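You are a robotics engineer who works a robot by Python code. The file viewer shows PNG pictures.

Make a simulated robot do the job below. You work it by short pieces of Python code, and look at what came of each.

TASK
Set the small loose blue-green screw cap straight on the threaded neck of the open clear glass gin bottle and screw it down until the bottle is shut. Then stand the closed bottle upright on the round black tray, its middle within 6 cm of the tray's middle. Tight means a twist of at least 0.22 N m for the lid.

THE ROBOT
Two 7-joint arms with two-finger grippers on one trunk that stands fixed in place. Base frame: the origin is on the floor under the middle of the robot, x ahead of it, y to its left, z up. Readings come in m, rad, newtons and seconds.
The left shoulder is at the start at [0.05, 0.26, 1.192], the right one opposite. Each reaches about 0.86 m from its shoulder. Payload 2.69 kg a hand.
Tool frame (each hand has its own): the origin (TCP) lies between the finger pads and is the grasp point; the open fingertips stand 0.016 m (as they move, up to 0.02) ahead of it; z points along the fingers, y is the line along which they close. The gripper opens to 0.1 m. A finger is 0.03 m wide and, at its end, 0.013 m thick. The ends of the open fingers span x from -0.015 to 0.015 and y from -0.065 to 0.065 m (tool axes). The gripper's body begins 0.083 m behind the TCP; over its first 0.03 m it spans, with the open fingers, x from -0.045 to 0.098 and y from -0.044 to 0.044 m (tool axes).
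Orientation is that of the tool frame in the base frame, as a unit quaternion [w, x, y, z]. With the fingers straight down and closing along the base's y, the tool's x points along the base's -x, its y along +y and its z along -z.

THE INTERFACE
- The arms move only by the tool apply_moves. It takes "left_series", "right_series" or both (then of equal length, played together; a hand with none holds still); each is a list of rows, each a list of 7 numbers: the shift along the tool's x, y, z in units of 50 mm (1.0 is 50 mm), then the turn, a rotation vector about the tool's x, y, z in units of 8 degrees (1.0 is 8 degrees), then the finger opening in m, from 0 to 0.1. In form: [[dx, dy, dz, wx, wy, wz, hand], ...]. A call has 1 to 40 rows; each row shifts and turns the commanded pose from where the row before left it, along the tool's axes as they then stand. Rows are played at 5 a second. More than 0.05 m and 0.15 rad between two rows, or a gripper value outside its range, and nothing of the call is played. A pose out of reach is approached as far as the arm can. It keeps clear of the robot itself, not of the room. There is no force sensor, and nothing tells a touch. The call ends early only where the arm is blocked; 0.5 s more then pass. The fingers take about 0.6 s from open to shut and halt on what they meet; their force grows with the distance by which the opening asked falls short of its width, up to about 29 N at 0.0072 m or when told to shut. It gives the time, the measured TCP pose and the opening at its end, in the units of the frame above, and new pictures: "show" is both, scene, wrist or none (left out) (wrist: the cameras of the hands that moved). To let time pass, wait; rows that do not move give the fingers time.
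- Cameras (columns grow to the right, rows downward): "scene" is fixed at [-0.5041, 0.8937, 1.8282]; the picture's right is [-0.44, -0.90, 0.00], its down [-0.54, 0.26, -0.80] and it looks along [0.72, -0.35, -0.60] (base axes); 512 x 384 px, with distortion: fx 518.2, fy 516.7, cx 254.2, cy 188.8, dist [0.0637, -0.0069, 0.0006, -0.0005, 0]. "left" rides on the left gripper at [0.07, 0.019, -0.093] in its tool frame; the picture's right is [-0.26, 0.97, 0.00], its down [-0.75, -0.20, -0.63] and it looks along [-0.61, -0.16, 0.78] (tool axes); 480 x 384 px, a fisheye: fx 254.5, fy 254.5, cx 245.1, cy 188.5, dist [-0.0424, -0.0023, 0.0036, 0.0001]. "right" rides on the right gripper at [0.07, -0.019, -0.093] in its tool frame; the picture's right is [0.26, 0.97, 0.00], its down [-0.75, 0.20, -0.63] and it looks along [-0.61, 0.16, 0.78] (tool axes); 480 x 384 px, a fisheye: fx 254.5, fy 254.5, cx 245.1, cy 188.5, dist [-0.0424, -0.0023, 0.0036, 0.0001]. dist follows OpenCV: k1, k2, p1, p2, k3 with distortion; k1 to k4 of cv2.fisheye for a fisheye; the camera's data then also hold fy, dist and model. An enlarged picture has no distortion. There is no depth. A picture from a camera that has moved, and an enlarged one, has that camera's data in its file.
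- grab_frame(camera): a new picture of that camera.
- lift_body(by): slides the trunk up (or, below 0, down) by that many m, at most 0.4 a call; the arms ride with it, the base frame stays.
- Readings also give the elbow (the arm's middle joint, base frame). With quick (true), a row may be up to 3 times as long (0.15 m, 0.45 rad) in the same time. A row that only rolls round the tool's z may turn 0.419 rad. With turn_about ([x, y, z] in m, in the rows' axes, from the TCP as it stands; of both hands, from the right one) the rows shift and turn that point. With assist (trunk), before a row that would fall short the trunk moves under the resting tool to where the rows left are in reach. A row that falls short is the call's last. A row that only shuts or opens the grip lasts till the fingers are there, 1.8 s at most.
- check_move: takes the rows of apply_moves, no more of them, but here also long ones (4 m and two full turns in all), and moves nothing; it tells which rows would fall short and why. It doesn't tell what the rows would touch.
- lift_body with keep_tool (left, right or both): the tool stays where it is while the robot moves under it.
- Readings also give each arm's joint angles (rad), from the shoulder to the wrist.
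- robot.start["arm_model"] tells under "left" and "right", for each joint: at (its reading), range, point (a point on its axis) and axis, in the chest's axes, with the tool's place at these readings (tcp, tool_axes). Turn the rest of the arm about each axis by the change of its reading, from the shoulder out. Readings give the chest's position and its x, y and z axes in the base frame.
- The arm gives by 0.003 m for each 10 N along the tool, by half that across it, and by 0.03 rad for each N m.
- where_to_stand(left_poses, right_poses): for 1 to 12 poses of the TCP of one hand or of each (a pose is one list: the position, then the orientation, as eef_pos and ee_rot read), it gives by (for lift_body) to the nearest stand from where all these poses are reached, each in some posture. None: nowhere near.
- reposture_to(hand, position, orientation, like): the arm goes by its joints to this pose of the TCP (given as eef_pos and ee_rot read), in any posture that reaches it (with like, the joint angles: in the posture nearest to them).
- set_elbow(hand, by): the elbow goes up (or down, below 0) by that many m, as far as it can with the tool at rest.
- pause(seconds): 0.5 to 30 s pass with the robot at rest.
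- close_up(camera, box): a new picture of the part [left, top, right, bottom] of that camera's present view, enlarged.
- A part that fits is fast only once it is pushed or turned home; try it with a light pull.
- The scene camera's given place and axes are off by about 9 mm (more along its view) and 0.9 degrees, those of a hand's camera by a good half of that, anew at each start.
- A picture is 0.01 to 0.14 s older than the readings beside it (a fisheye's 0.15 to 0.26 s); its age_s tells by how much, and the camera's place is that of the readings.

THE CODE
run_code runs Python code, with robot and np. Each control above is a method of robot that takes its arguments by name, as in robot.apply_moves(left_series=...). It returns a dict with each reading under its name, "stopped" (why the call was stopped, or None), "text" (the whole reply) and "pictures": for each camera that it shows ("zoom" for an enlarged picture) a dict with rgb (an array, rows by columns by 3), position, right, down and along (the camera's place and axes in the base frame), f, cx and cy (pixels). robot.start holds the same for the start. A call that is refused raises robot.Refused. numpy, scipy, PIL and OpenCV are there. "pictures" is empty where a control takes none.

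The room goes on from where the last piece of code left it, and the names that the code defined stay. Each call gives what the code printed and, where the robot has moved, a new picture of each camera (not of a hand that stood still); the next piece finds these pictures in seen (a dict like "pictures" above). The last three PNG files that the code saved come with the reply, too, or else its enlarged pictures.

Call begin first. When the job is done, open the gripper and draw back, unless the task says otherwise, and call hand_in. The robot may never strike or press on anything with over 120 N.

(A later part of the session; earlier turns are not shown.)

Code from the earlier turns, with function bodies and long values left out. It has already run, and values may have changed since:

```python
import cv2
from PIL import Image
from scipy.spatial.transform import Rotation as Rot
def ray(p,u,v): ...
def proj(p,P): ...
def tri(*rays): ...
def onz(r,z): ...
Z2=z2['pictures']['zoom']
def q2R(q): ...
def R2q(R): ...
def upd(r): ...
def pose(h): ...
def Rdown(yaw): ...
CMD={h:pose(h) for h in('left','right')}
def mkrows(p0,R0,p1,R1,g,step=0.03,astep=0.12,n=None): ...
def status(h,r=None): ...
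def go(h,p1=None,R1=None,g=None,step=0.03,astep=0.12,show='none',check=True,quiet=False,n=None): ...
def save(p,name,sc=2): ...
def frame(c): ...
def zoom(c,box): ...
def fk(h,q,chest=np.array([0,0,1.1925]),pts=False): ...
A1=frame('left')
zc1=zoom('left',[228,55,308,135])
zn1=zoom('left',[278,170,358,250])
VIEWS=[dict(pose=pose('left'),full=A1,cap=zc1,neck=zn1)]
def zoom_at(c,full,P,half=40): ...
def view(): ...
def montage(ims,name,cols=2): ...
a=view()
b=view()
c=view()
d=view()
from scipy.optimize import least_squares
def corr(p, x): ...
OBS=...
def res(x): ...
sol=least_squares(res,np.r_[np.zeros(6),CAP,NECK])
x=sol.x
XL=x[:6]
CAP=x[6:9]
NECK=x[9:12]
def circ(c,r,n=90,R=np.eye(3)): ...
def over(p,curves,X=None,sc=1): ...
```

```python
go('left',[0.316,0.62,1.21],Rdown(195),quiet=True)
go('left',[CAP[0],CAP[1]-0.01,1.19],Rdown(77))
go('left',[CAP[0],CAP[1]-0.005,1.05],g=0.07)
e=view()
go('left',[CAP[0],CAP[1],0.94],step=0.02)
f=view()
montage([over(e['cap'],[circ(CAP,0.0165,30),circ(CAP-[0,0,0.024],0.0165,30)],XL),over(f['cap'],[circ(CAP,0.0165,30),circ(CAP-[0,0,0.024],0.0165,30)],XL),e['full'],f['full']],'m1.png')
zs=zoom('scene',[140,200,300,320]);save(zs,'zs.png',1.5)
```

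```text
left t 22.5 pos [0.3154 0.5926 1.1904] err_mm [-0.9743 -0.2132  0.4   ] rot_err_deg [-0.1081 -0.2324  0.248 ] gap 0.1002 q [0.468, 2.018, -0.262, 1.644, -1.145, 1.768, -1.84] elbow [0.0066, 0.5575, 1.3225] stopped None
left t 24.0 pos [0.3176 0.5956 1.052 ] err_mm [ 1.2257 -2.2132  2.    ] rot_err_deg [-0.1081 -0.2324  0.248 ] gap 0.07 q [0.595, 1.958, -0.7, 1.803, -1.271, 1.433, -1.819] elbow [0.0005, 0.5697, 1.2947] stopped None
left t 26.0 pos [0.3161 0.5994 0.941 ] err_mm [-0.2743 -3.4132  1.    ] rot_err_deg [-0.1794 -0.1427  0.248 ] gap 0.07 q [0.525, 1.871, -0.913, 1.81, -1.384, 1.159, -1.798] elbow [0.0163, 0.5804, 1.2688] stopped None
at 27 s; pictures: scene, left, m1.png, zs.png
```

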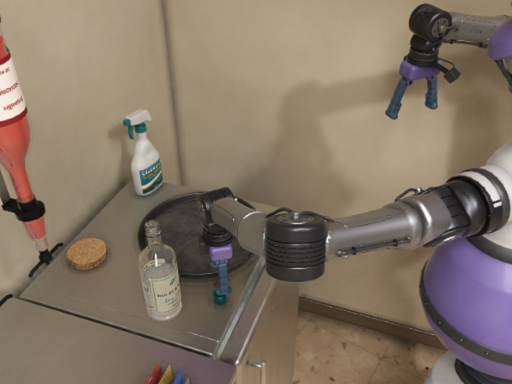

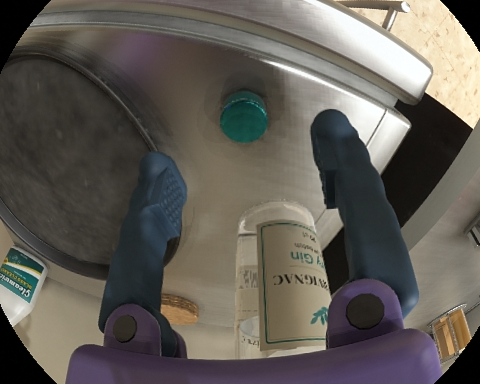

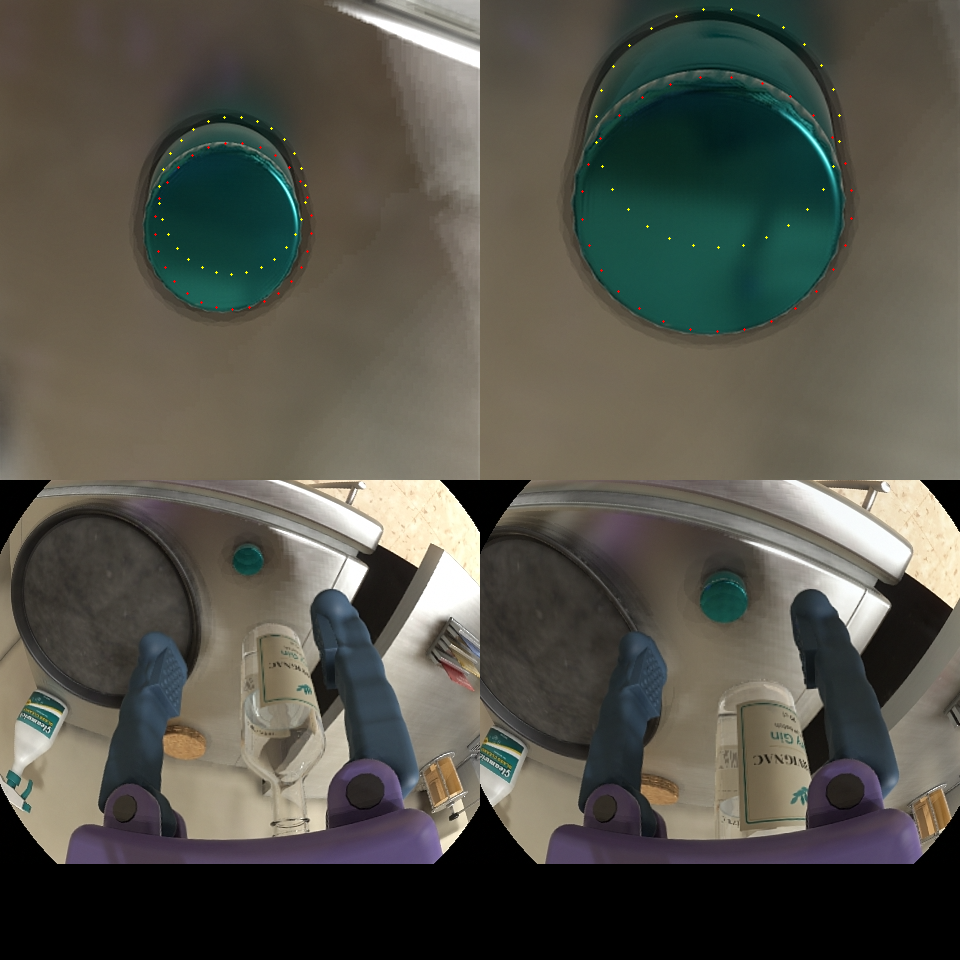

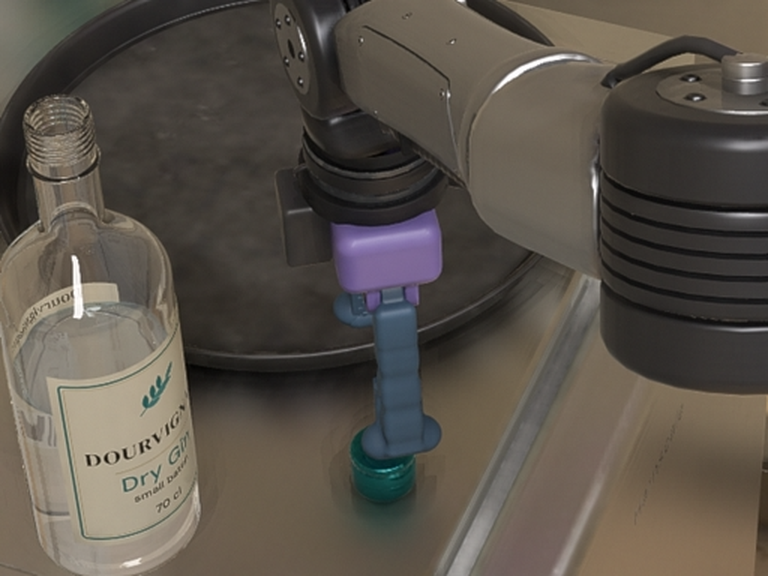

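```python
def totool(h,P,ps=None):
    p,R=ps or pose(h);return R.T@(np.array(P)-p)
def fitcircle(p,X,pts,c0,r=None,zfix=None,R=np.eye(3)):
    q=corr(p,X);rays=[ray(q,*uv) for uv in pts];nrm=R[:,2]
    def rs(x):
        c=x[:3].copy();rr=r if r is not None else x[3]
        out=[]
        for o,d in rays:
            P=o+d*((c-o)@nrm)/(d@nrm);out.append(np.linalg.norm(P-c)-rr)
        if zfix is not None: out.append((c[2]-zfix)*10)
        if r is not None: out.append(x[3]-r)
        return np.array(out)*1000
    so=least_squares(rs,np.r_[c0,r or 0.016],x_scale=0.001);return so.x,so.fun
OBS+= [(e['cap'],0,(223,229)),(f['cap'],0,(229,208))]
sol=least_squares(res,np.r_[XL,CAP,NECK]);x=sol.x
print(x,'\n',res(x)[:-6].reshape(-1,3)[-2:]);XL=x[:6];CAP=x[6:9];NECK=x[9:12]
P=onz(ray(corr(f['cap'],XL),229,208),CAP[2]);print(P,totool('left',P))
print(fitcircle(f['cap'],XL,[(96,205),(363,205),(229,335),(229,80),(135,300),(325,298)],CAP,zfix=CAP[2]))
def nudge(h,d,**k):
    return go(h,CMD[h][0]+np.array(d,float),**k)
go('left',[CAP[0],CAP[1]+0.003,0.90],g=0.06,step=0.01)
g_=view()
fz=zoom('left',[150,90,350,290])
save(fz,'fz.png',2)
zs=zoom('scene',[180,255,265,319]);save(zs,'zs.png',1.5)
print(totool('left',CAP))
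```

```text
[ 0.0017  0.0023  0.0014 -0.0134 -0.0068  0.0054  0.3169  0.6025  0.873
  0.3474  0.733   1.1192] 
 [[-0.8542 -2.3916 -0.6904]
 [-0.1734 -0.1308 -0.0912]]
[0.3169 0.6024 0.873 ] [-0.0033  0.0001  0.068 ]
(array([0.3174, 0.6033, 0.873 , 0.0166]), array([-0.2113, -0.1131,  0.0041,  0.1496,  0.1534,  0.0174,  0.0001]))
left t 27.9 pos [0.3168 0.6025 0.9008] err_mm [-0.0679 -2.9598  0.8   ] rot_err_deg [-0.1081 -0.2324  0.248 ] gap 0.06 q [0.485, 1.806, -0.955, 1.768, -1.435, 1.086, -1.791] elbow [0.0297, 0.5858, 1.2506] stopped None
[-0.      0.      0.0278]
at 28 s; pictures: scene, left, fz.png, zs.png
```

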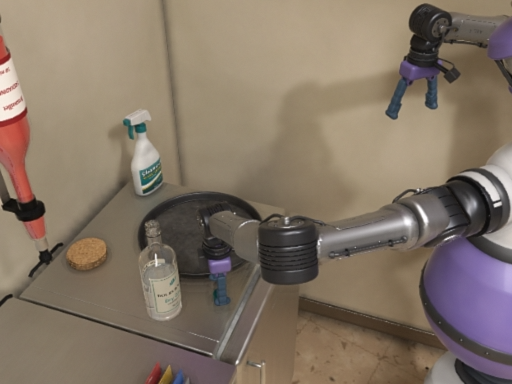

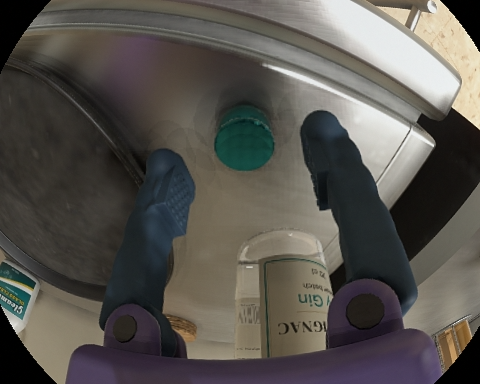

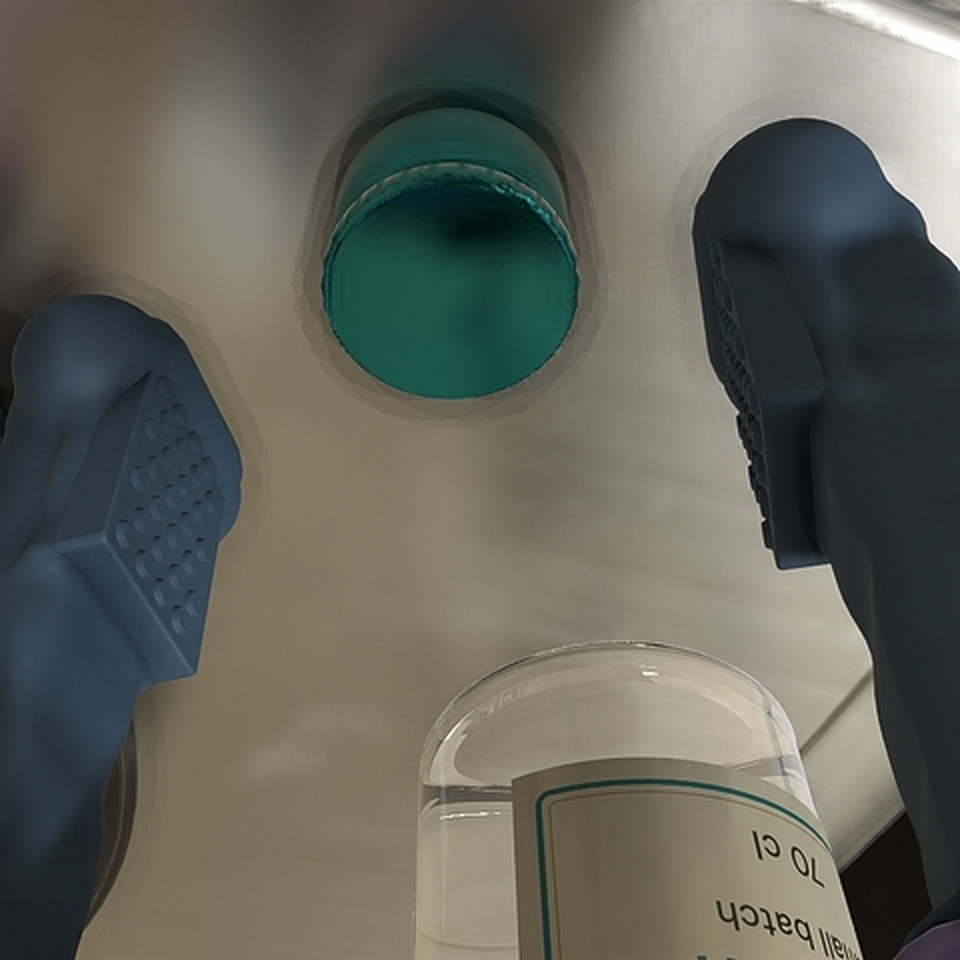

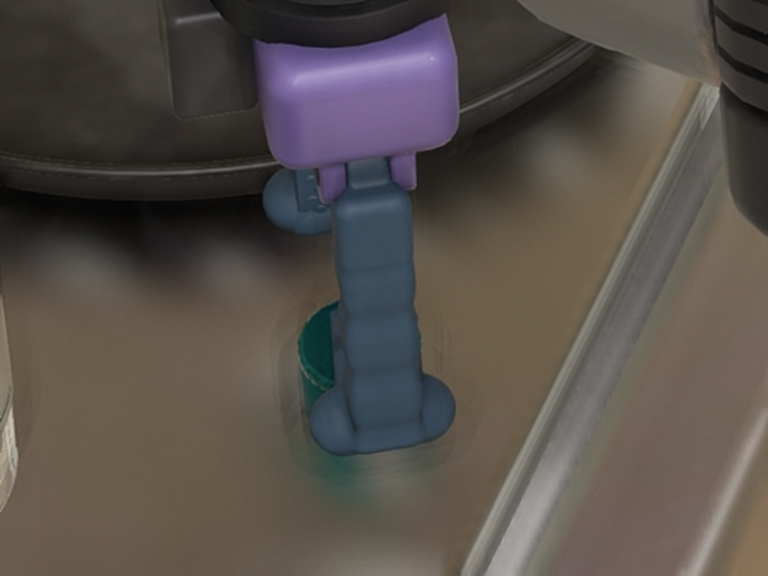

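```python
def rayT(h,p,X,u,v,ps=None):
    o,d=ray(corr(p,X),u,v);pp,R=ps or pose(h);return R.T@(o-pp),R.T@d
for nm,(u,v,y) in dict(Lnb=(105,537,-.03),Lnf=(153,372,-.03),Lfb=(197,675,-.03),Rnf=(720,240,.03),Rnb=(762,402,.03),Rfb=(778,570,.03)).items():
    o,d=rayT('left',fz,XL,u/2,v/2);print(nm,o+d*(y-o[1])/d[1])
cc,_=fitcircle(fz,XL,[(324/2,290/2),(578/2,280/2),(452/2,398/2),(360/2,362/2),(545/2,358/2),(452/2,172/2)],CAP,zfix=CAP[2]);print(cc,_)
ims=[over(fz,[circ(cc[:3],0.0165,30),circ(cc[:3]-[0,0,hh],0.016,30)],XL,2)[60:460,260:660] for hh in (0.020,0.022,0.024,0.026)]
montage(ims,'m1.png')
```

```text
Lnb [ 0.0096 -0.03   -0.0213]
Lnf [ 0.0116 -0.03    0.0031]
Lfb [-0.011  -0.03   -0.0213]
Rnf [ 0.0192  0.03   -0.0112]
Rnb [ 0.0114  0.03   -0.0242]
Rfb [-0.0105  0.03   -0.0222]
[0.3171 0.6039 0.873  0.0165] [-0.0844  0.021   0.2828 -0.0865 -0.2216  0.0888  0.0001]
at 28 s; pictures: m1.png
```

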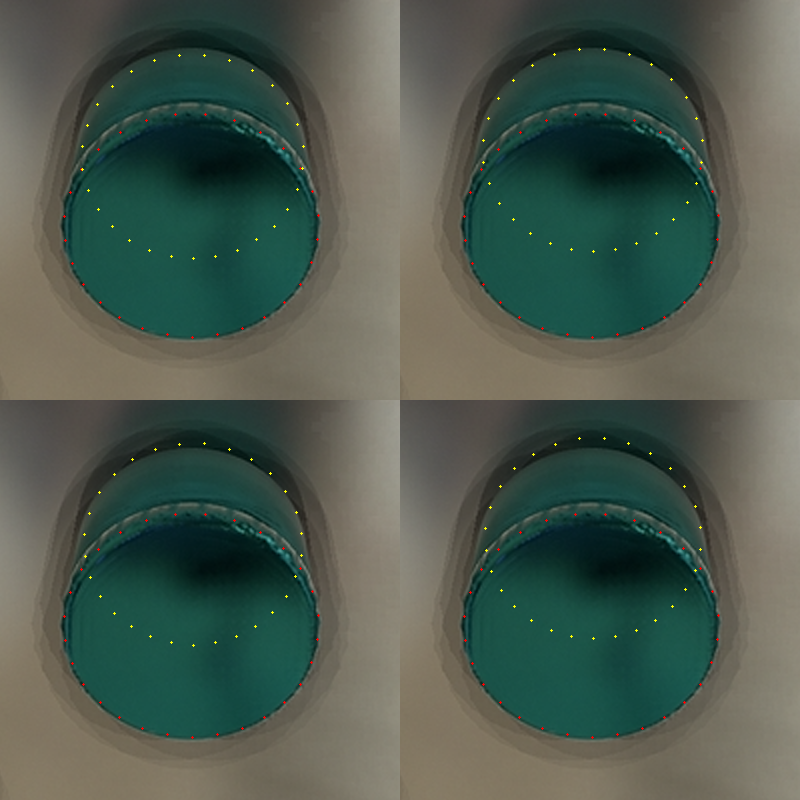

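```python
nudge('left',[0.0002,0.001,-0.0275],step=0.007,g=0.044)
upd(robot.pause(seconds=0.5));status('left')
fz=zoom('left',[165,100,325,260]);save(fz,'fz.png',2)
zs=zoom('scene',[180,255,265,319]);save(zs,'zs.png',1.5)
print(totool('left',CAP))
```

```text
left t 29.6 pos [0.3174 0.6057 0.8715] err_mm [ 0.3321 -0.7598 -1.    ] rot_err_deg [-0.1081 -0.2324  0.248 ] gap 0.0441 q [0.457, 1.761, -0.983, 1.733, -1.466, 1.035, -1.791] elbow [0.0405, 0.5883, 1.2362] stopped None
left t 30.1 pos [0.3174 0.6055 0.8717] err_mm [ 0.3321 -0.9598 -0.8   ] rot_err_deg [-0.1081 -0.2324  0.248 ] gap 0.0441 q [0.457, 1.761, -0.983, 1.733, -1.466, 1.035, -1.791] elbow [0.0405, 0.5883, 1.2362] stopped None
[ 0.0031 -0.0002 -0.0013]
at 30 s; pictures: scene, left, fz.png, zs.png
```

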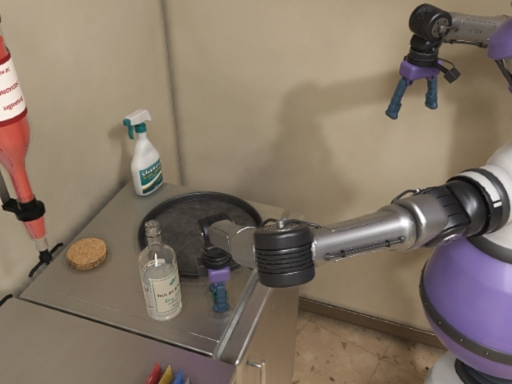

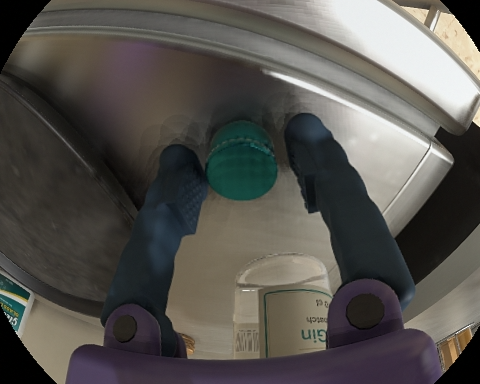

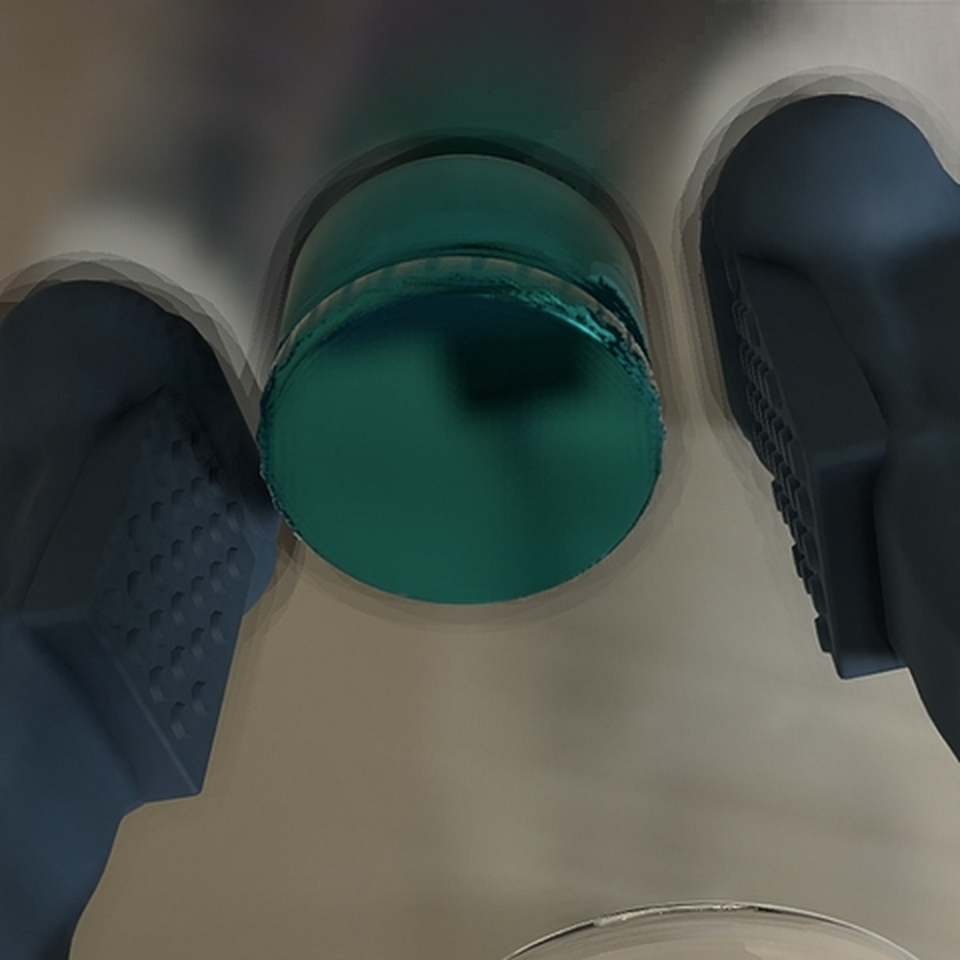

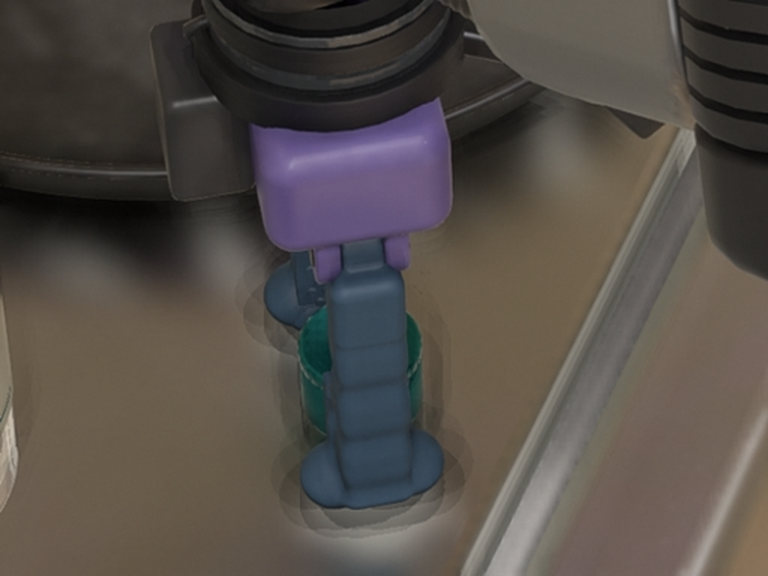

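```python
cc,_=fitcircle(fz,XL,[(260/2,440/2),(663/2,430/2),(460/2,603/2),(310/2,548/2),(610/2,548/2),(460/2,275/2)],CAP,r=0.0165);print(cc,_,totool('left',cc[:3]))
cc,_=fitcircle(fz,XL,[(260/2,440/2),(663/2,430/2),(460/2,603/2),(310/2,548/2),(610/2,548/2),(460/2,275/2)],CAP,zfix=0.873);print(cc,_,totool('left',cc[:3]))
p,R=pose('left');dd=cc[:3]-p;dd[2]=0.001;print(dd)
nudge('left',dd,n=2)
upd(robot.pause(seconds=0.5));status('left')
fz=zoom('left',[165,100,325,260]);save(fz,'fz.png',2)
```

```text
[0.3183 0.6035 0.8735 0.0165] [-0.1446  0.0842  0.0814  0.1109 -0.1766  0.0399  0.    ] [ 0.0018 -0.0013 -0.0018]
[0.3185 0.6038 0.873  0.0166] [-0.1445  0.0855  0.0824  0.1122 -0.1769  0.0413  0.0001] [ 0.0014 -0.0015 -0.0013]
[ 0.0011 -0.0017  0.001 ]
left t 31.0 pos [0.3187 0.6025 0.8733] err_mm [ 0.5262 -2.2763 -0.2   ] rot_err_deg [-0.1081 -0.2324  0.248 ] gap 0.0441 q [0.461, 1.758, -0.974, 1.738, -1.47, 1.044, -1.784] elbow [0.0387, 0.5855, 1.236] stopped None
left t 31.5 pos [0.3188 0.6026 0.8733] err_mm [ 0.6262 -2.1763 -0.2   ] rot_err_deg [-0.1081 -0.2324  0.248 ] gap 0.0441 q [0.461, 1.758, -0.974, 1.737, -1.47, 1.044, -1.784] elbow [0.0387, 0.5855, 1.236] stopped None
at 31 s; pictures: scene, fz.png
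```

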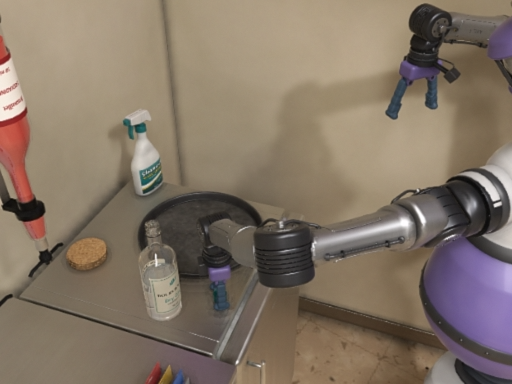

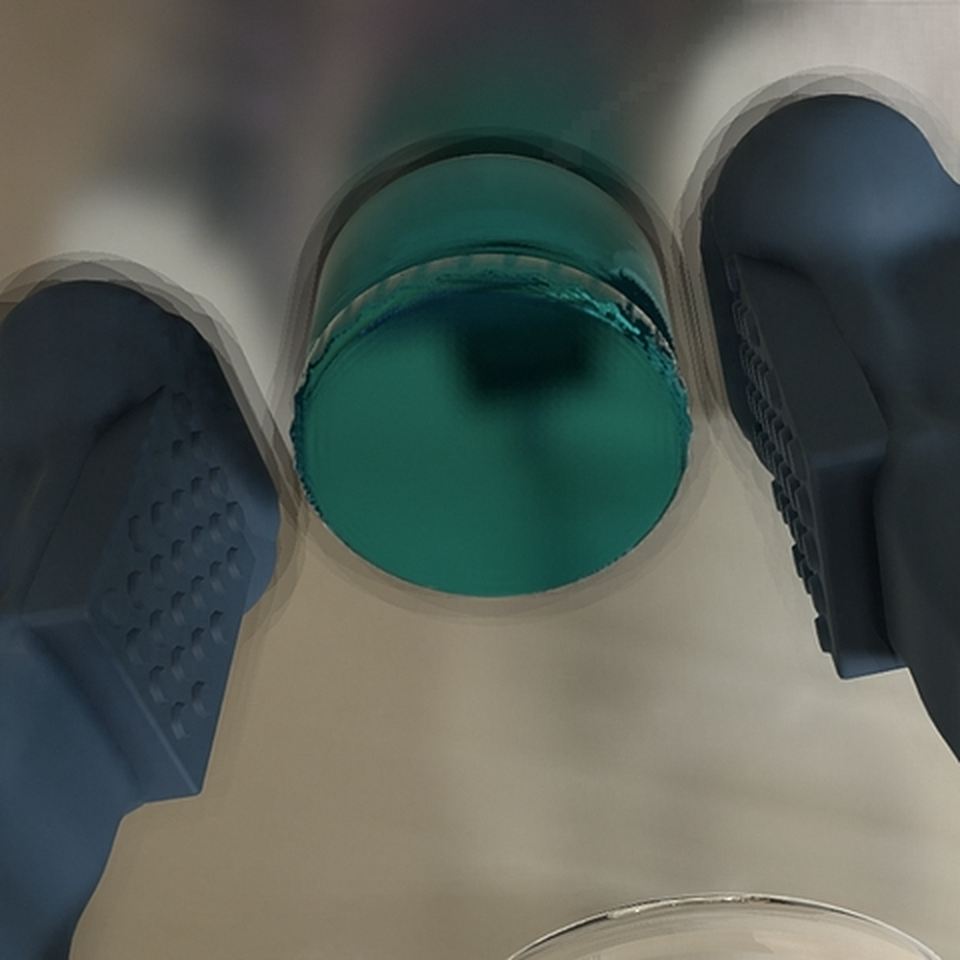

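```python
cc,_=fitcircle(fz,XL,[(292/2,435/2),(691/2,425/2),(490/2,597/2),(340/2,543/2),(640/2,543/2),(490/2,272/2)],CAP,zfix=0.873);print(cc,_,totool('left',cc[:3]))
go('left',g=0.036);go('left',g=0.0)
upd(robot.pause(seconds=0.5));status('left')
fz=zoom('left',[165,100,325,260]);save(fz,'fz.png',2)
zs=zoom('scene',[180,255,265,319]);save(zs,'zs.png',1.5)
```

```text
[0.3177 0.6044 0.873  0.0167] [-0.1016  0.0008 -0.0254  0.1085 -0.0199  0.0376  0.    ] [-0.0015  0.0015  0.0003]
left t 32.0 pos [0.3188 0.6026 0.8733] err_mm [ 0.6262 -2.1763 -0.2   ] rot_err_deg [-0.1081 -0.2324  0.248 ] gap 0.036 q [0.461, 1.758, -0.974, 1.737, -1.47, 1.044, -1.784] elbow [0.0387, 0.5855, 1.236] stopped None
left t 32.6 pos [0.3188 0.6026 0.8733] err_mm [ 0.6262 -2.1763 -0.2   ] rot_err_deg [-0.1081 -0.2324  0.248 ] gap 0.0348 q [0.461, 1.758, -0.974, 1.737, -1.47, 1.044, -1.784] elbow [0.0387, 0.5855, 1.236] stopped None
left t 33.1 pos [0.3188 0.6026 0.8733] err_mm [ 0.6262 -2.1763 -0.2   ] rot_err_deg [-0.1081 -0.2324  0.248 ] gap 0.0348 q [0.461, 1.758, -0.974, 1.737, -1.47, 1.044, -1.784] elbow [0.0387, 0.5855, 1.236] stopped None
at 33 s; pictures: scene, left, fz.png, zs.png
```

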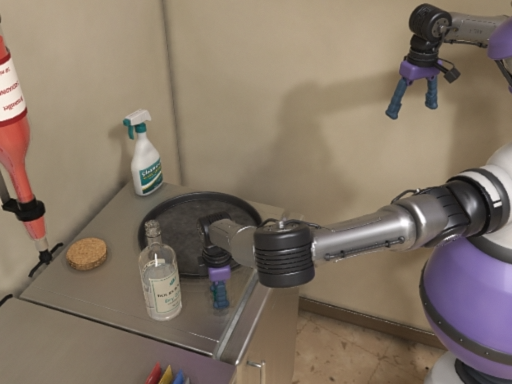

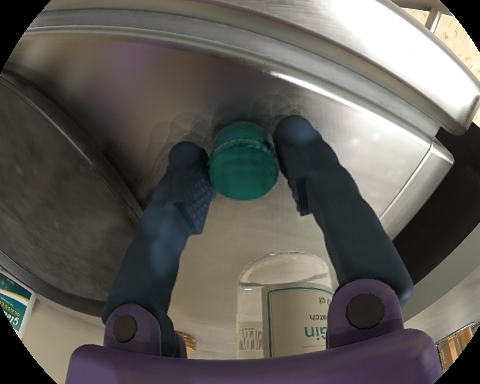

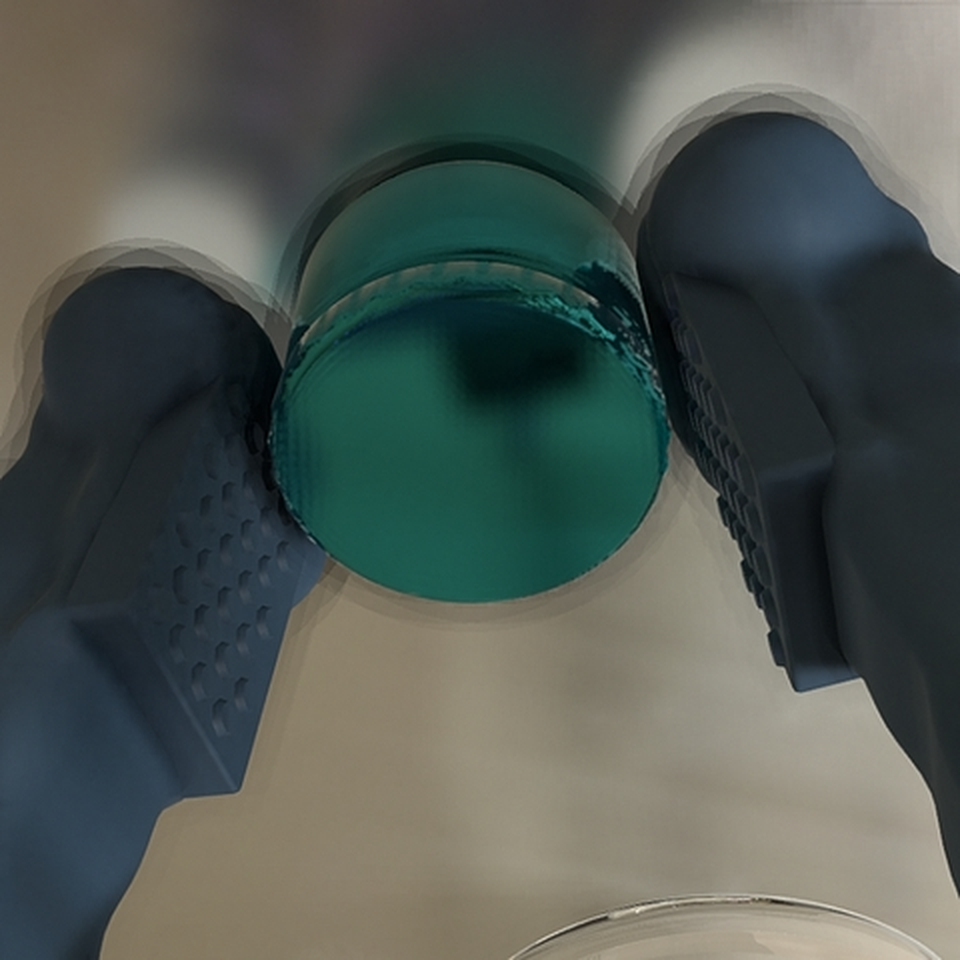

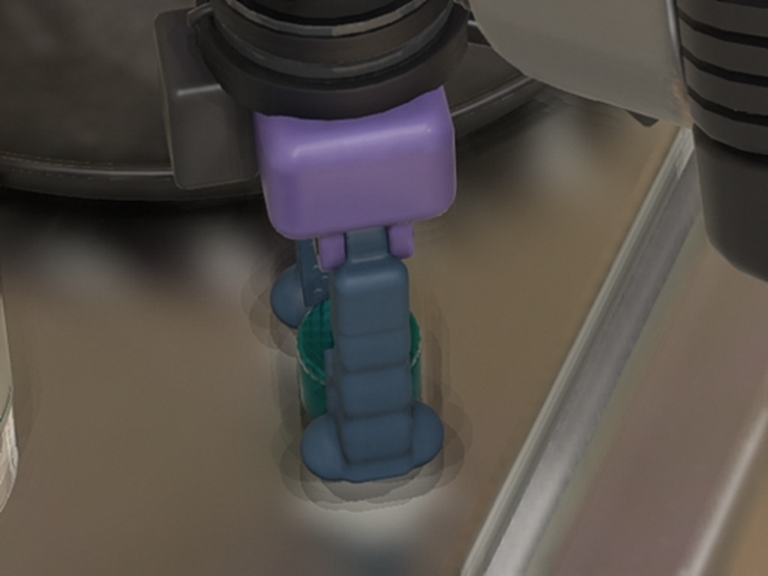

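```python
fz_grip=fz;ps_grip=pose('left')
nudge('left',[0,0,0.03],step=0.01)
nudge('left',[0,-0.005,0.28],step=0.03)
upd(robot.pause(seconds=0.5));status('left')
fz=zoom('left',[165,100,325,260]);save(fz,'fz.png',2)
```

```text
left t 34.2 pos [0.3178 0.602  0.9043] err_mm [-0.3738 -2.7763  0.8   ] rot_err_deg [-0.1264 -0.3935  0.248 ] gap 0.0348 q [0.482, 1.808, -0.941, 1.768, -1.431, 1.094, -1.792] elbow [0.0319, 0.5841, 1.2515] stopped None
left t 36.7 pos [0.3179 0.5988 1.1858] err_mm [-0.2738 -0.9763  2.3   ] rot_err_deg [-0.108  -0.2324  0.0869] gap 0.0348 q [0.45, 2.032, -0.281, 1.628, -1.138, 1.738, -1.868] elbow [0.0049, 0.5578, 1.3249] stopped None
left t 37.2 pos [0.3178 0.5993 1.1853] err_mm [-0.3738 -0.4763  1.8   ] rot_err_deg [-0.1794 -0.1427  0.0869] gap 0.0348 q [0.45, 2.032, -0.283, 1.628, -1.138, 1.738, -1.868] elbow [0.0057, 0.559, 1.3287] stopped None
at 37 s; pictures: scene, left, fz.png
```

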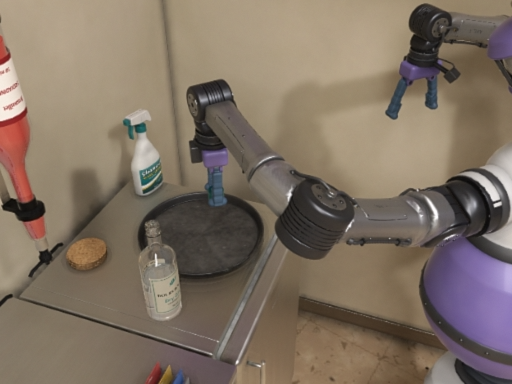

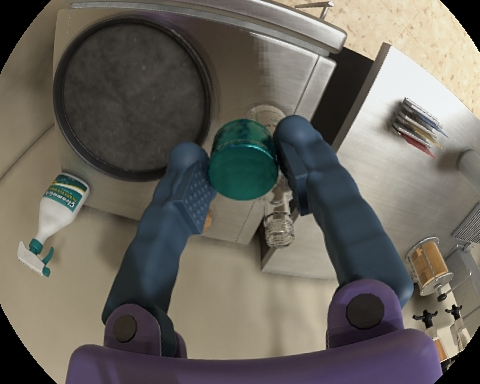

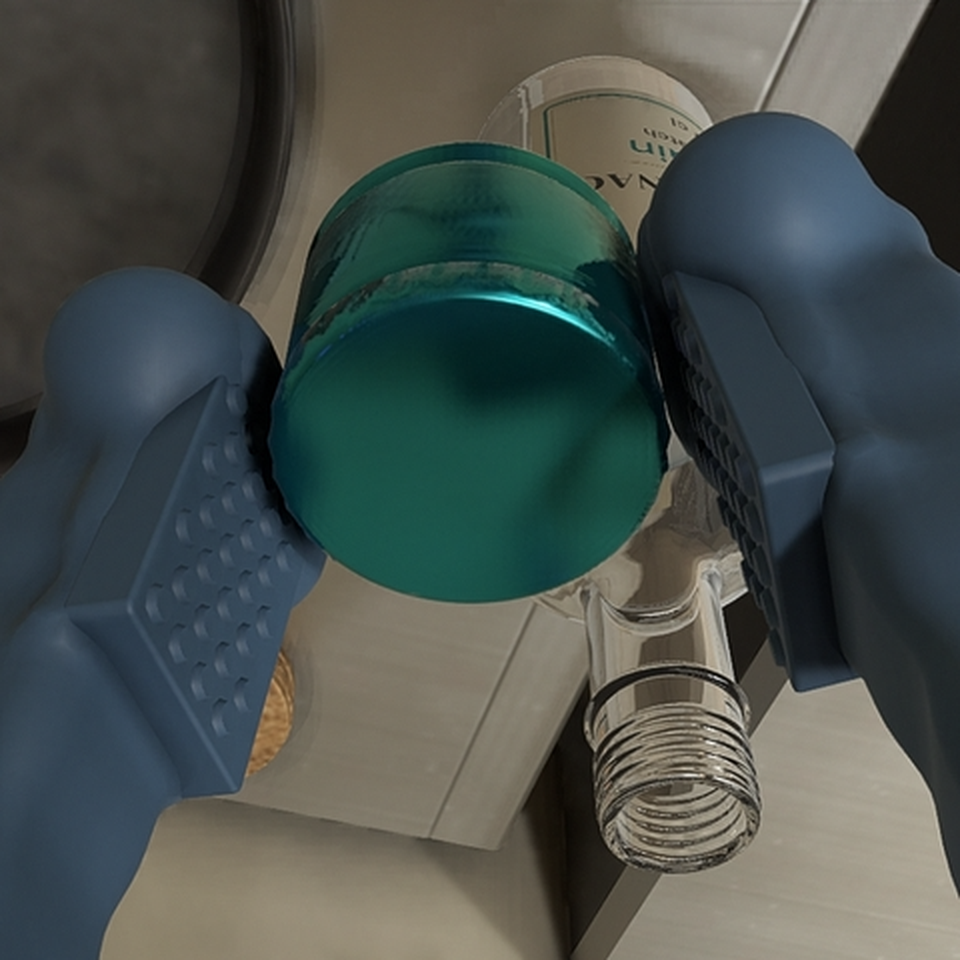

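```python
cc,_=fitcircle(fz_grip,XL,[(272/2,440/2),(668/2,430/2),(470/2,603/2),(320/2,548/2),(620/2,548/2),(470/2,278/2)],CAP,zfix=0.873);CAPT=totool('left',cc[:3],ps_grip);print(cc,_,CAPT)
OBS+=[(fz,1,(681/2,826/2))]
go('left',[NECK[0],NECK[1]+0.001,1.19],step=0.02)
NV=[]
def nview(half=40):
    upd(robot.pause(seconds=0.5))
    f=frame('left');zz=zoom_at('left',corr(f,XL),NECK,half);NV.append(dict(z=zz,ps=pose('left'),f=f));return zz
nview()
for yaw in (167,257,347):
    go('left',R1=Rdown(yaw),astep=0.2);nview()
montage([over(v['z'],[circ(NECK,0.0145,40),circ(NECK,0.0117,40)],XL) for v in NV],'m1.png')
```

```text
[0.3195 0.604  0.873  0.0167] [-0.1749 -0.0784  0.0693  0.0879 -0.0348  0.131   0.0001] [-0.0015 -0.0004  0.0003]
left t 39.0 pos [0.3475 0.7343 1.1906] err_mm [0.0516 0.322  0.6   ] rot_err_deg [-0.0897 -0.0713  0.0869] gap 0.0348 q [-0.124, 2.016, 0.042, 0.955, -1.15, 1.747, -2.335] elbow [0.0891, 0.5579, 1.3305] stopped None
left t 41.4 pos [0.3481 0.7327 1.1904] err_mm [ 0.6516 -1.278   0.4   ] rot_err_deg [ 0.1009 -0.1268  0.1425] gap 0.0348 q [-0.127, 2.105, -0.126, 0.965, -0.99, 1.665, -0.801] elbow [0.0912, 0.5456, 1.3512] stopped None
left t 44.1 pos [0.3476 0.7321 1.1903] err_mm [ 0.1516 -1.878   0.3   ] rot_err_deg [-0.0713  0.0897  0.3375] gap 0.0348 q [-0.176, 2.222, -0.321, 0.962, -0.756, 1.574, 0.691] elbow [0.1025, 0.5253, 1.3801] stopped None
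left t 46.5 pos [0.3475 0.7342 1.1908] err_mm [0.0516 0.222  0.8   ] rot_err_deg [-0.0389 -0.3415  0.1425] gap 0.0348 q [-0.272, 2.361, -0.553, 0.96, -0.447, 1.48, 2.126] elbow [0.1303, 0.4996, 1.408] stopped None
at 47 s; pictures: scene, left, m1.png
```

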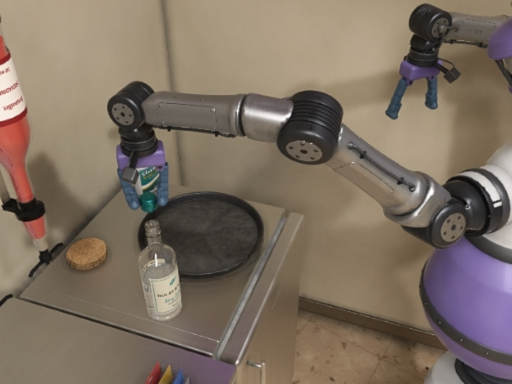

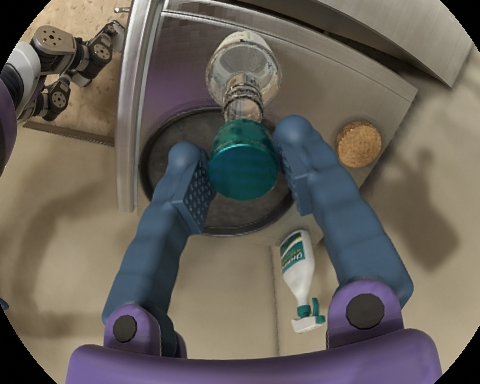

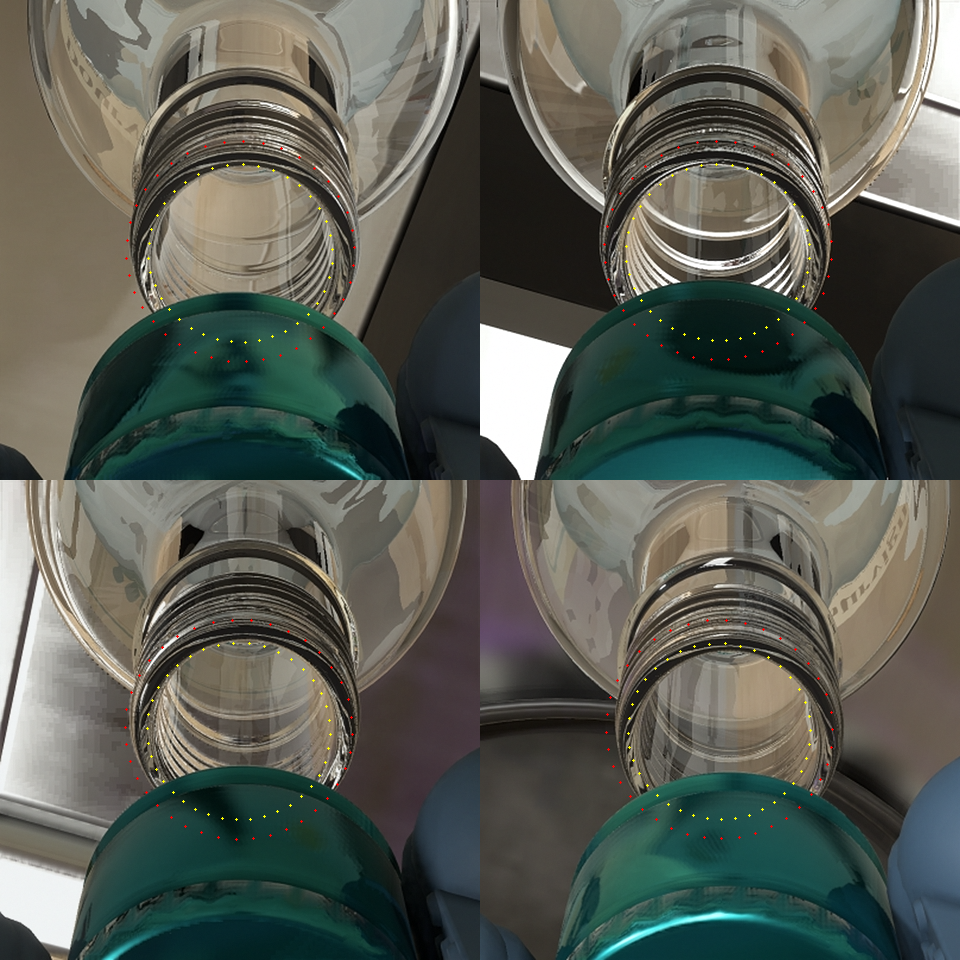

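```python
# inner rim centre offsets read from overlay (pixels relative to the predicted centre)
offs=[(4,-1),(-4,-1),(6,1),(10,0)]
for v,o in zip(NV,offs):
    uv=proj(corr(v['z'],XL),NECK)[0]+o
    OBS.append((v['z'],1,tuple(uv)))
sol=least_squares(res,np.r_[XL,CAP,NECK]);x=sol.x
print(x,'\n',res(x)[:-6].reshape(-1,3)[-5:]);XL=x[:6];CAP=x[6:9];NECK=x[9:12]
cc,_=fitcircle(fz_grip,XL,[(272/2,440/2),(668/2,430/2),(470/2,603/2),(320/2,548/2),(620/2,548/2),(470/2,278/2)],CAP,zfix=CAP[2]);CAPT=totool('left',cc[:3],ps_grip);print(cc,_,CAPT)
R=CMD['left'][1]
tgt=NECK+[0,0,0.031]-R@np.array([CAPT[0],0,0]);print(tgt)
go('left',tgt+[0,0.0005,0],step=0.008)
upd(robot.pause(seconds=0.5));status('left')
fz=zoom('left',[185,70,305,190]);p,R=pose('left')
capc=p+R@CAPT
Image.fromarray(over(fz,[circ(NECK,0.0145,40),circ(NECK-[0,0,0.025],0.0165,40),circ(capc,0.0167,40,R),circ(capc+R[:,2]*0.025,0.0163,40,R)],XL,2)).save('fz.png')
zs=zoom('scene',[110,190,195,254]);save(zs,'zs.png',2)
```

```text
[ 0.0014  0.0022  0.0011 -0.0138 -0.0058  0.005   0.317   0.6024  0.8728
  0.3477  0.7332  1.1189] 
 [[ 0.1902 -0.7229 -0.7989]
 [-0.5608  1.0918  0.283 ]
 [ 0.6079 -0.5596 -0.3436]
 [-1.2523 -0.4437  0.4253]
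 [ 1.3688 -0.5504  0.6199]]
[0.3198 0.604  0.8728 0.0168] [-0.1771 -0.0828  0.0727  0.0861 -0.0338  0.1348  0.0001] [-0.0015 -0.0006  0.0005]
[0.3461 0.7336 1.1499]
left t 48.6 pos [0.3479 0.7332 1.1486] err_mm [ 1.7501 -0.8945 -1.3361] rot_err_deg [-0.0259 -0.2276  0.0287] gap 0.0348 q [-0.269, 2.334, -0.574, 1.056, -0.464, 1.372, 2.145] elbow [0.1234, 0.5059, 1.4025] stopped None
left t 49.1 pos [0.3478 0.7333 1.149 ] err_mm [ 1.6501 -0.7945 -0.9361] rot_err_deg [-0.0389 -0.3414  0.0287] gap 0.0348 q [-0.267, 2.334, -0.574, 1.056, -0.463, 1.374, 2.145] elbow [0.1223, 0.5056, 1.3984] stopped None
at 49 s; pictures: scene, left, fz.png, zs.png
```

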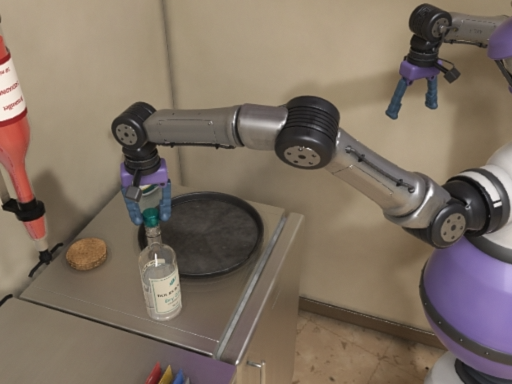

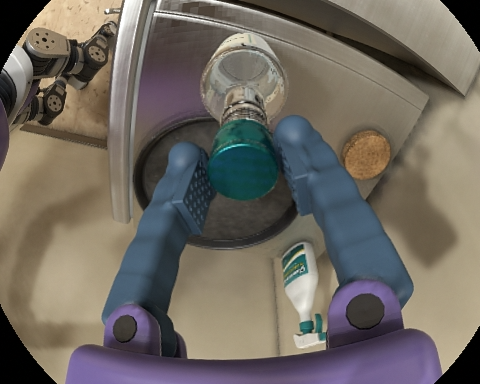

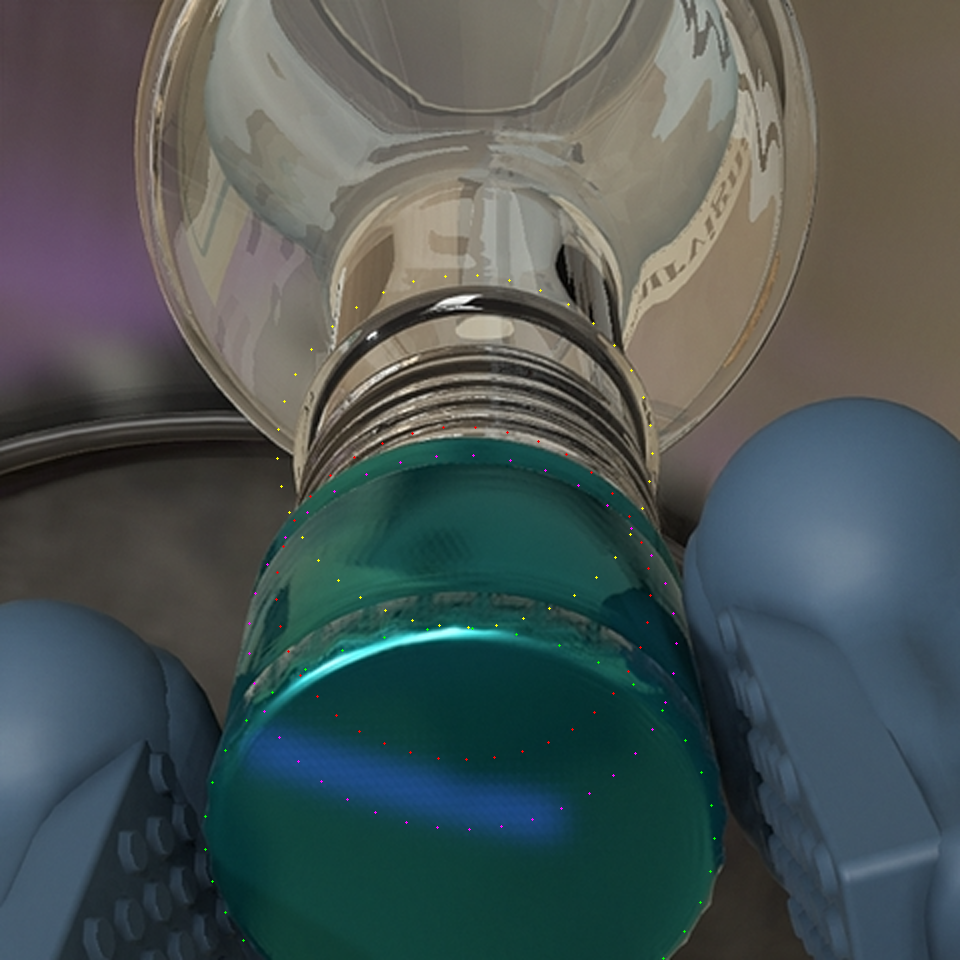

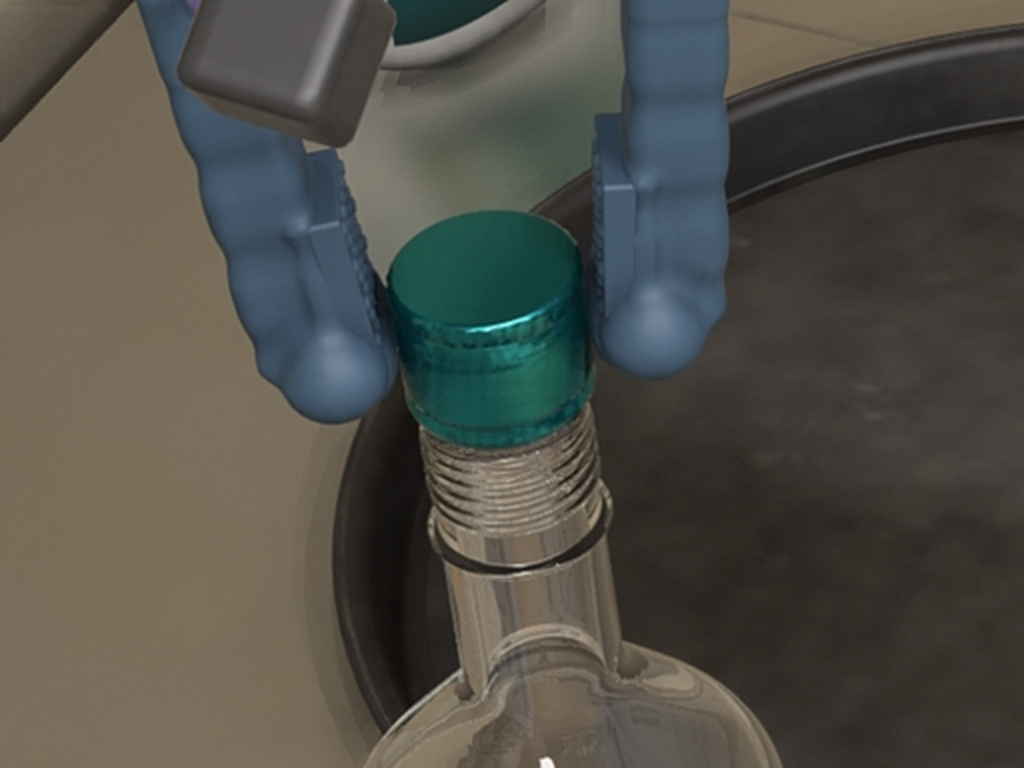

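```python
zsA=zs;psA=pose('left');fzA=fz
nudge('left',[-0.001,0,0.003],n=1)
go('left',R1=Rdown(255),astep=0.2)
upd(robot.pause(seconds=0.5));status('left')
fz=zoom('left',[185,70,305,190]);p,R=pose('left')
capc=p+R@CAPT
Image.fromarray(over(fz,[circ(NECK,0.0145,40),circ(NECK-[0,0,0.024],0.016,40),circ(capc,0.0167,40,R),circ(capc+R[:,2]*0.028,0.0163,40,R)],XL,2)).save('fz.png')
zs=zoom('scene',[110,190,195,254]);save(zs,'zs.png',2)
```

```text
left t 49.6 pos [0.3463 0.734  1.1518] err_mm [ 1.1501 -0.0945 -1.1361] rot_err_deg [-0.0389 -0.3414  0.0287] gap 0.0348 q [-0.265, 2.335, -0.576, 1.052, -0.463, 1.377, 2.142] elbow [0.1223, 0.5056, 1.3984] stopped None
left t 51.8 pos [0.3446 0.7332 1.1542] err_mm [-0.5499 -0.8945  1.2639] rot_err_deg [-0.2517 -0.0486  0.2071] gap 0.0348 q [-0.136, 2.173, -0.351, 1.047, -0.803, 1.499, 0.691] elbow [0.092, 0.5375, 1.3708] stopped None
left t 52.3 pos [0.3446 0.7331 1.1541] err_mm [-0.5499 -0.9945  1.1639] rot_err_deg [-0.2515 -0.0486  0.2978] gap 0.0348 q [-0.136, 2.173, -0.353, 1.047, -0.801, 1.499, 0.693] elbow [0.092, 0.5375, 1.3708] stopped None
at 52 s; pictures: scene, left, fz.png, zs.png
```

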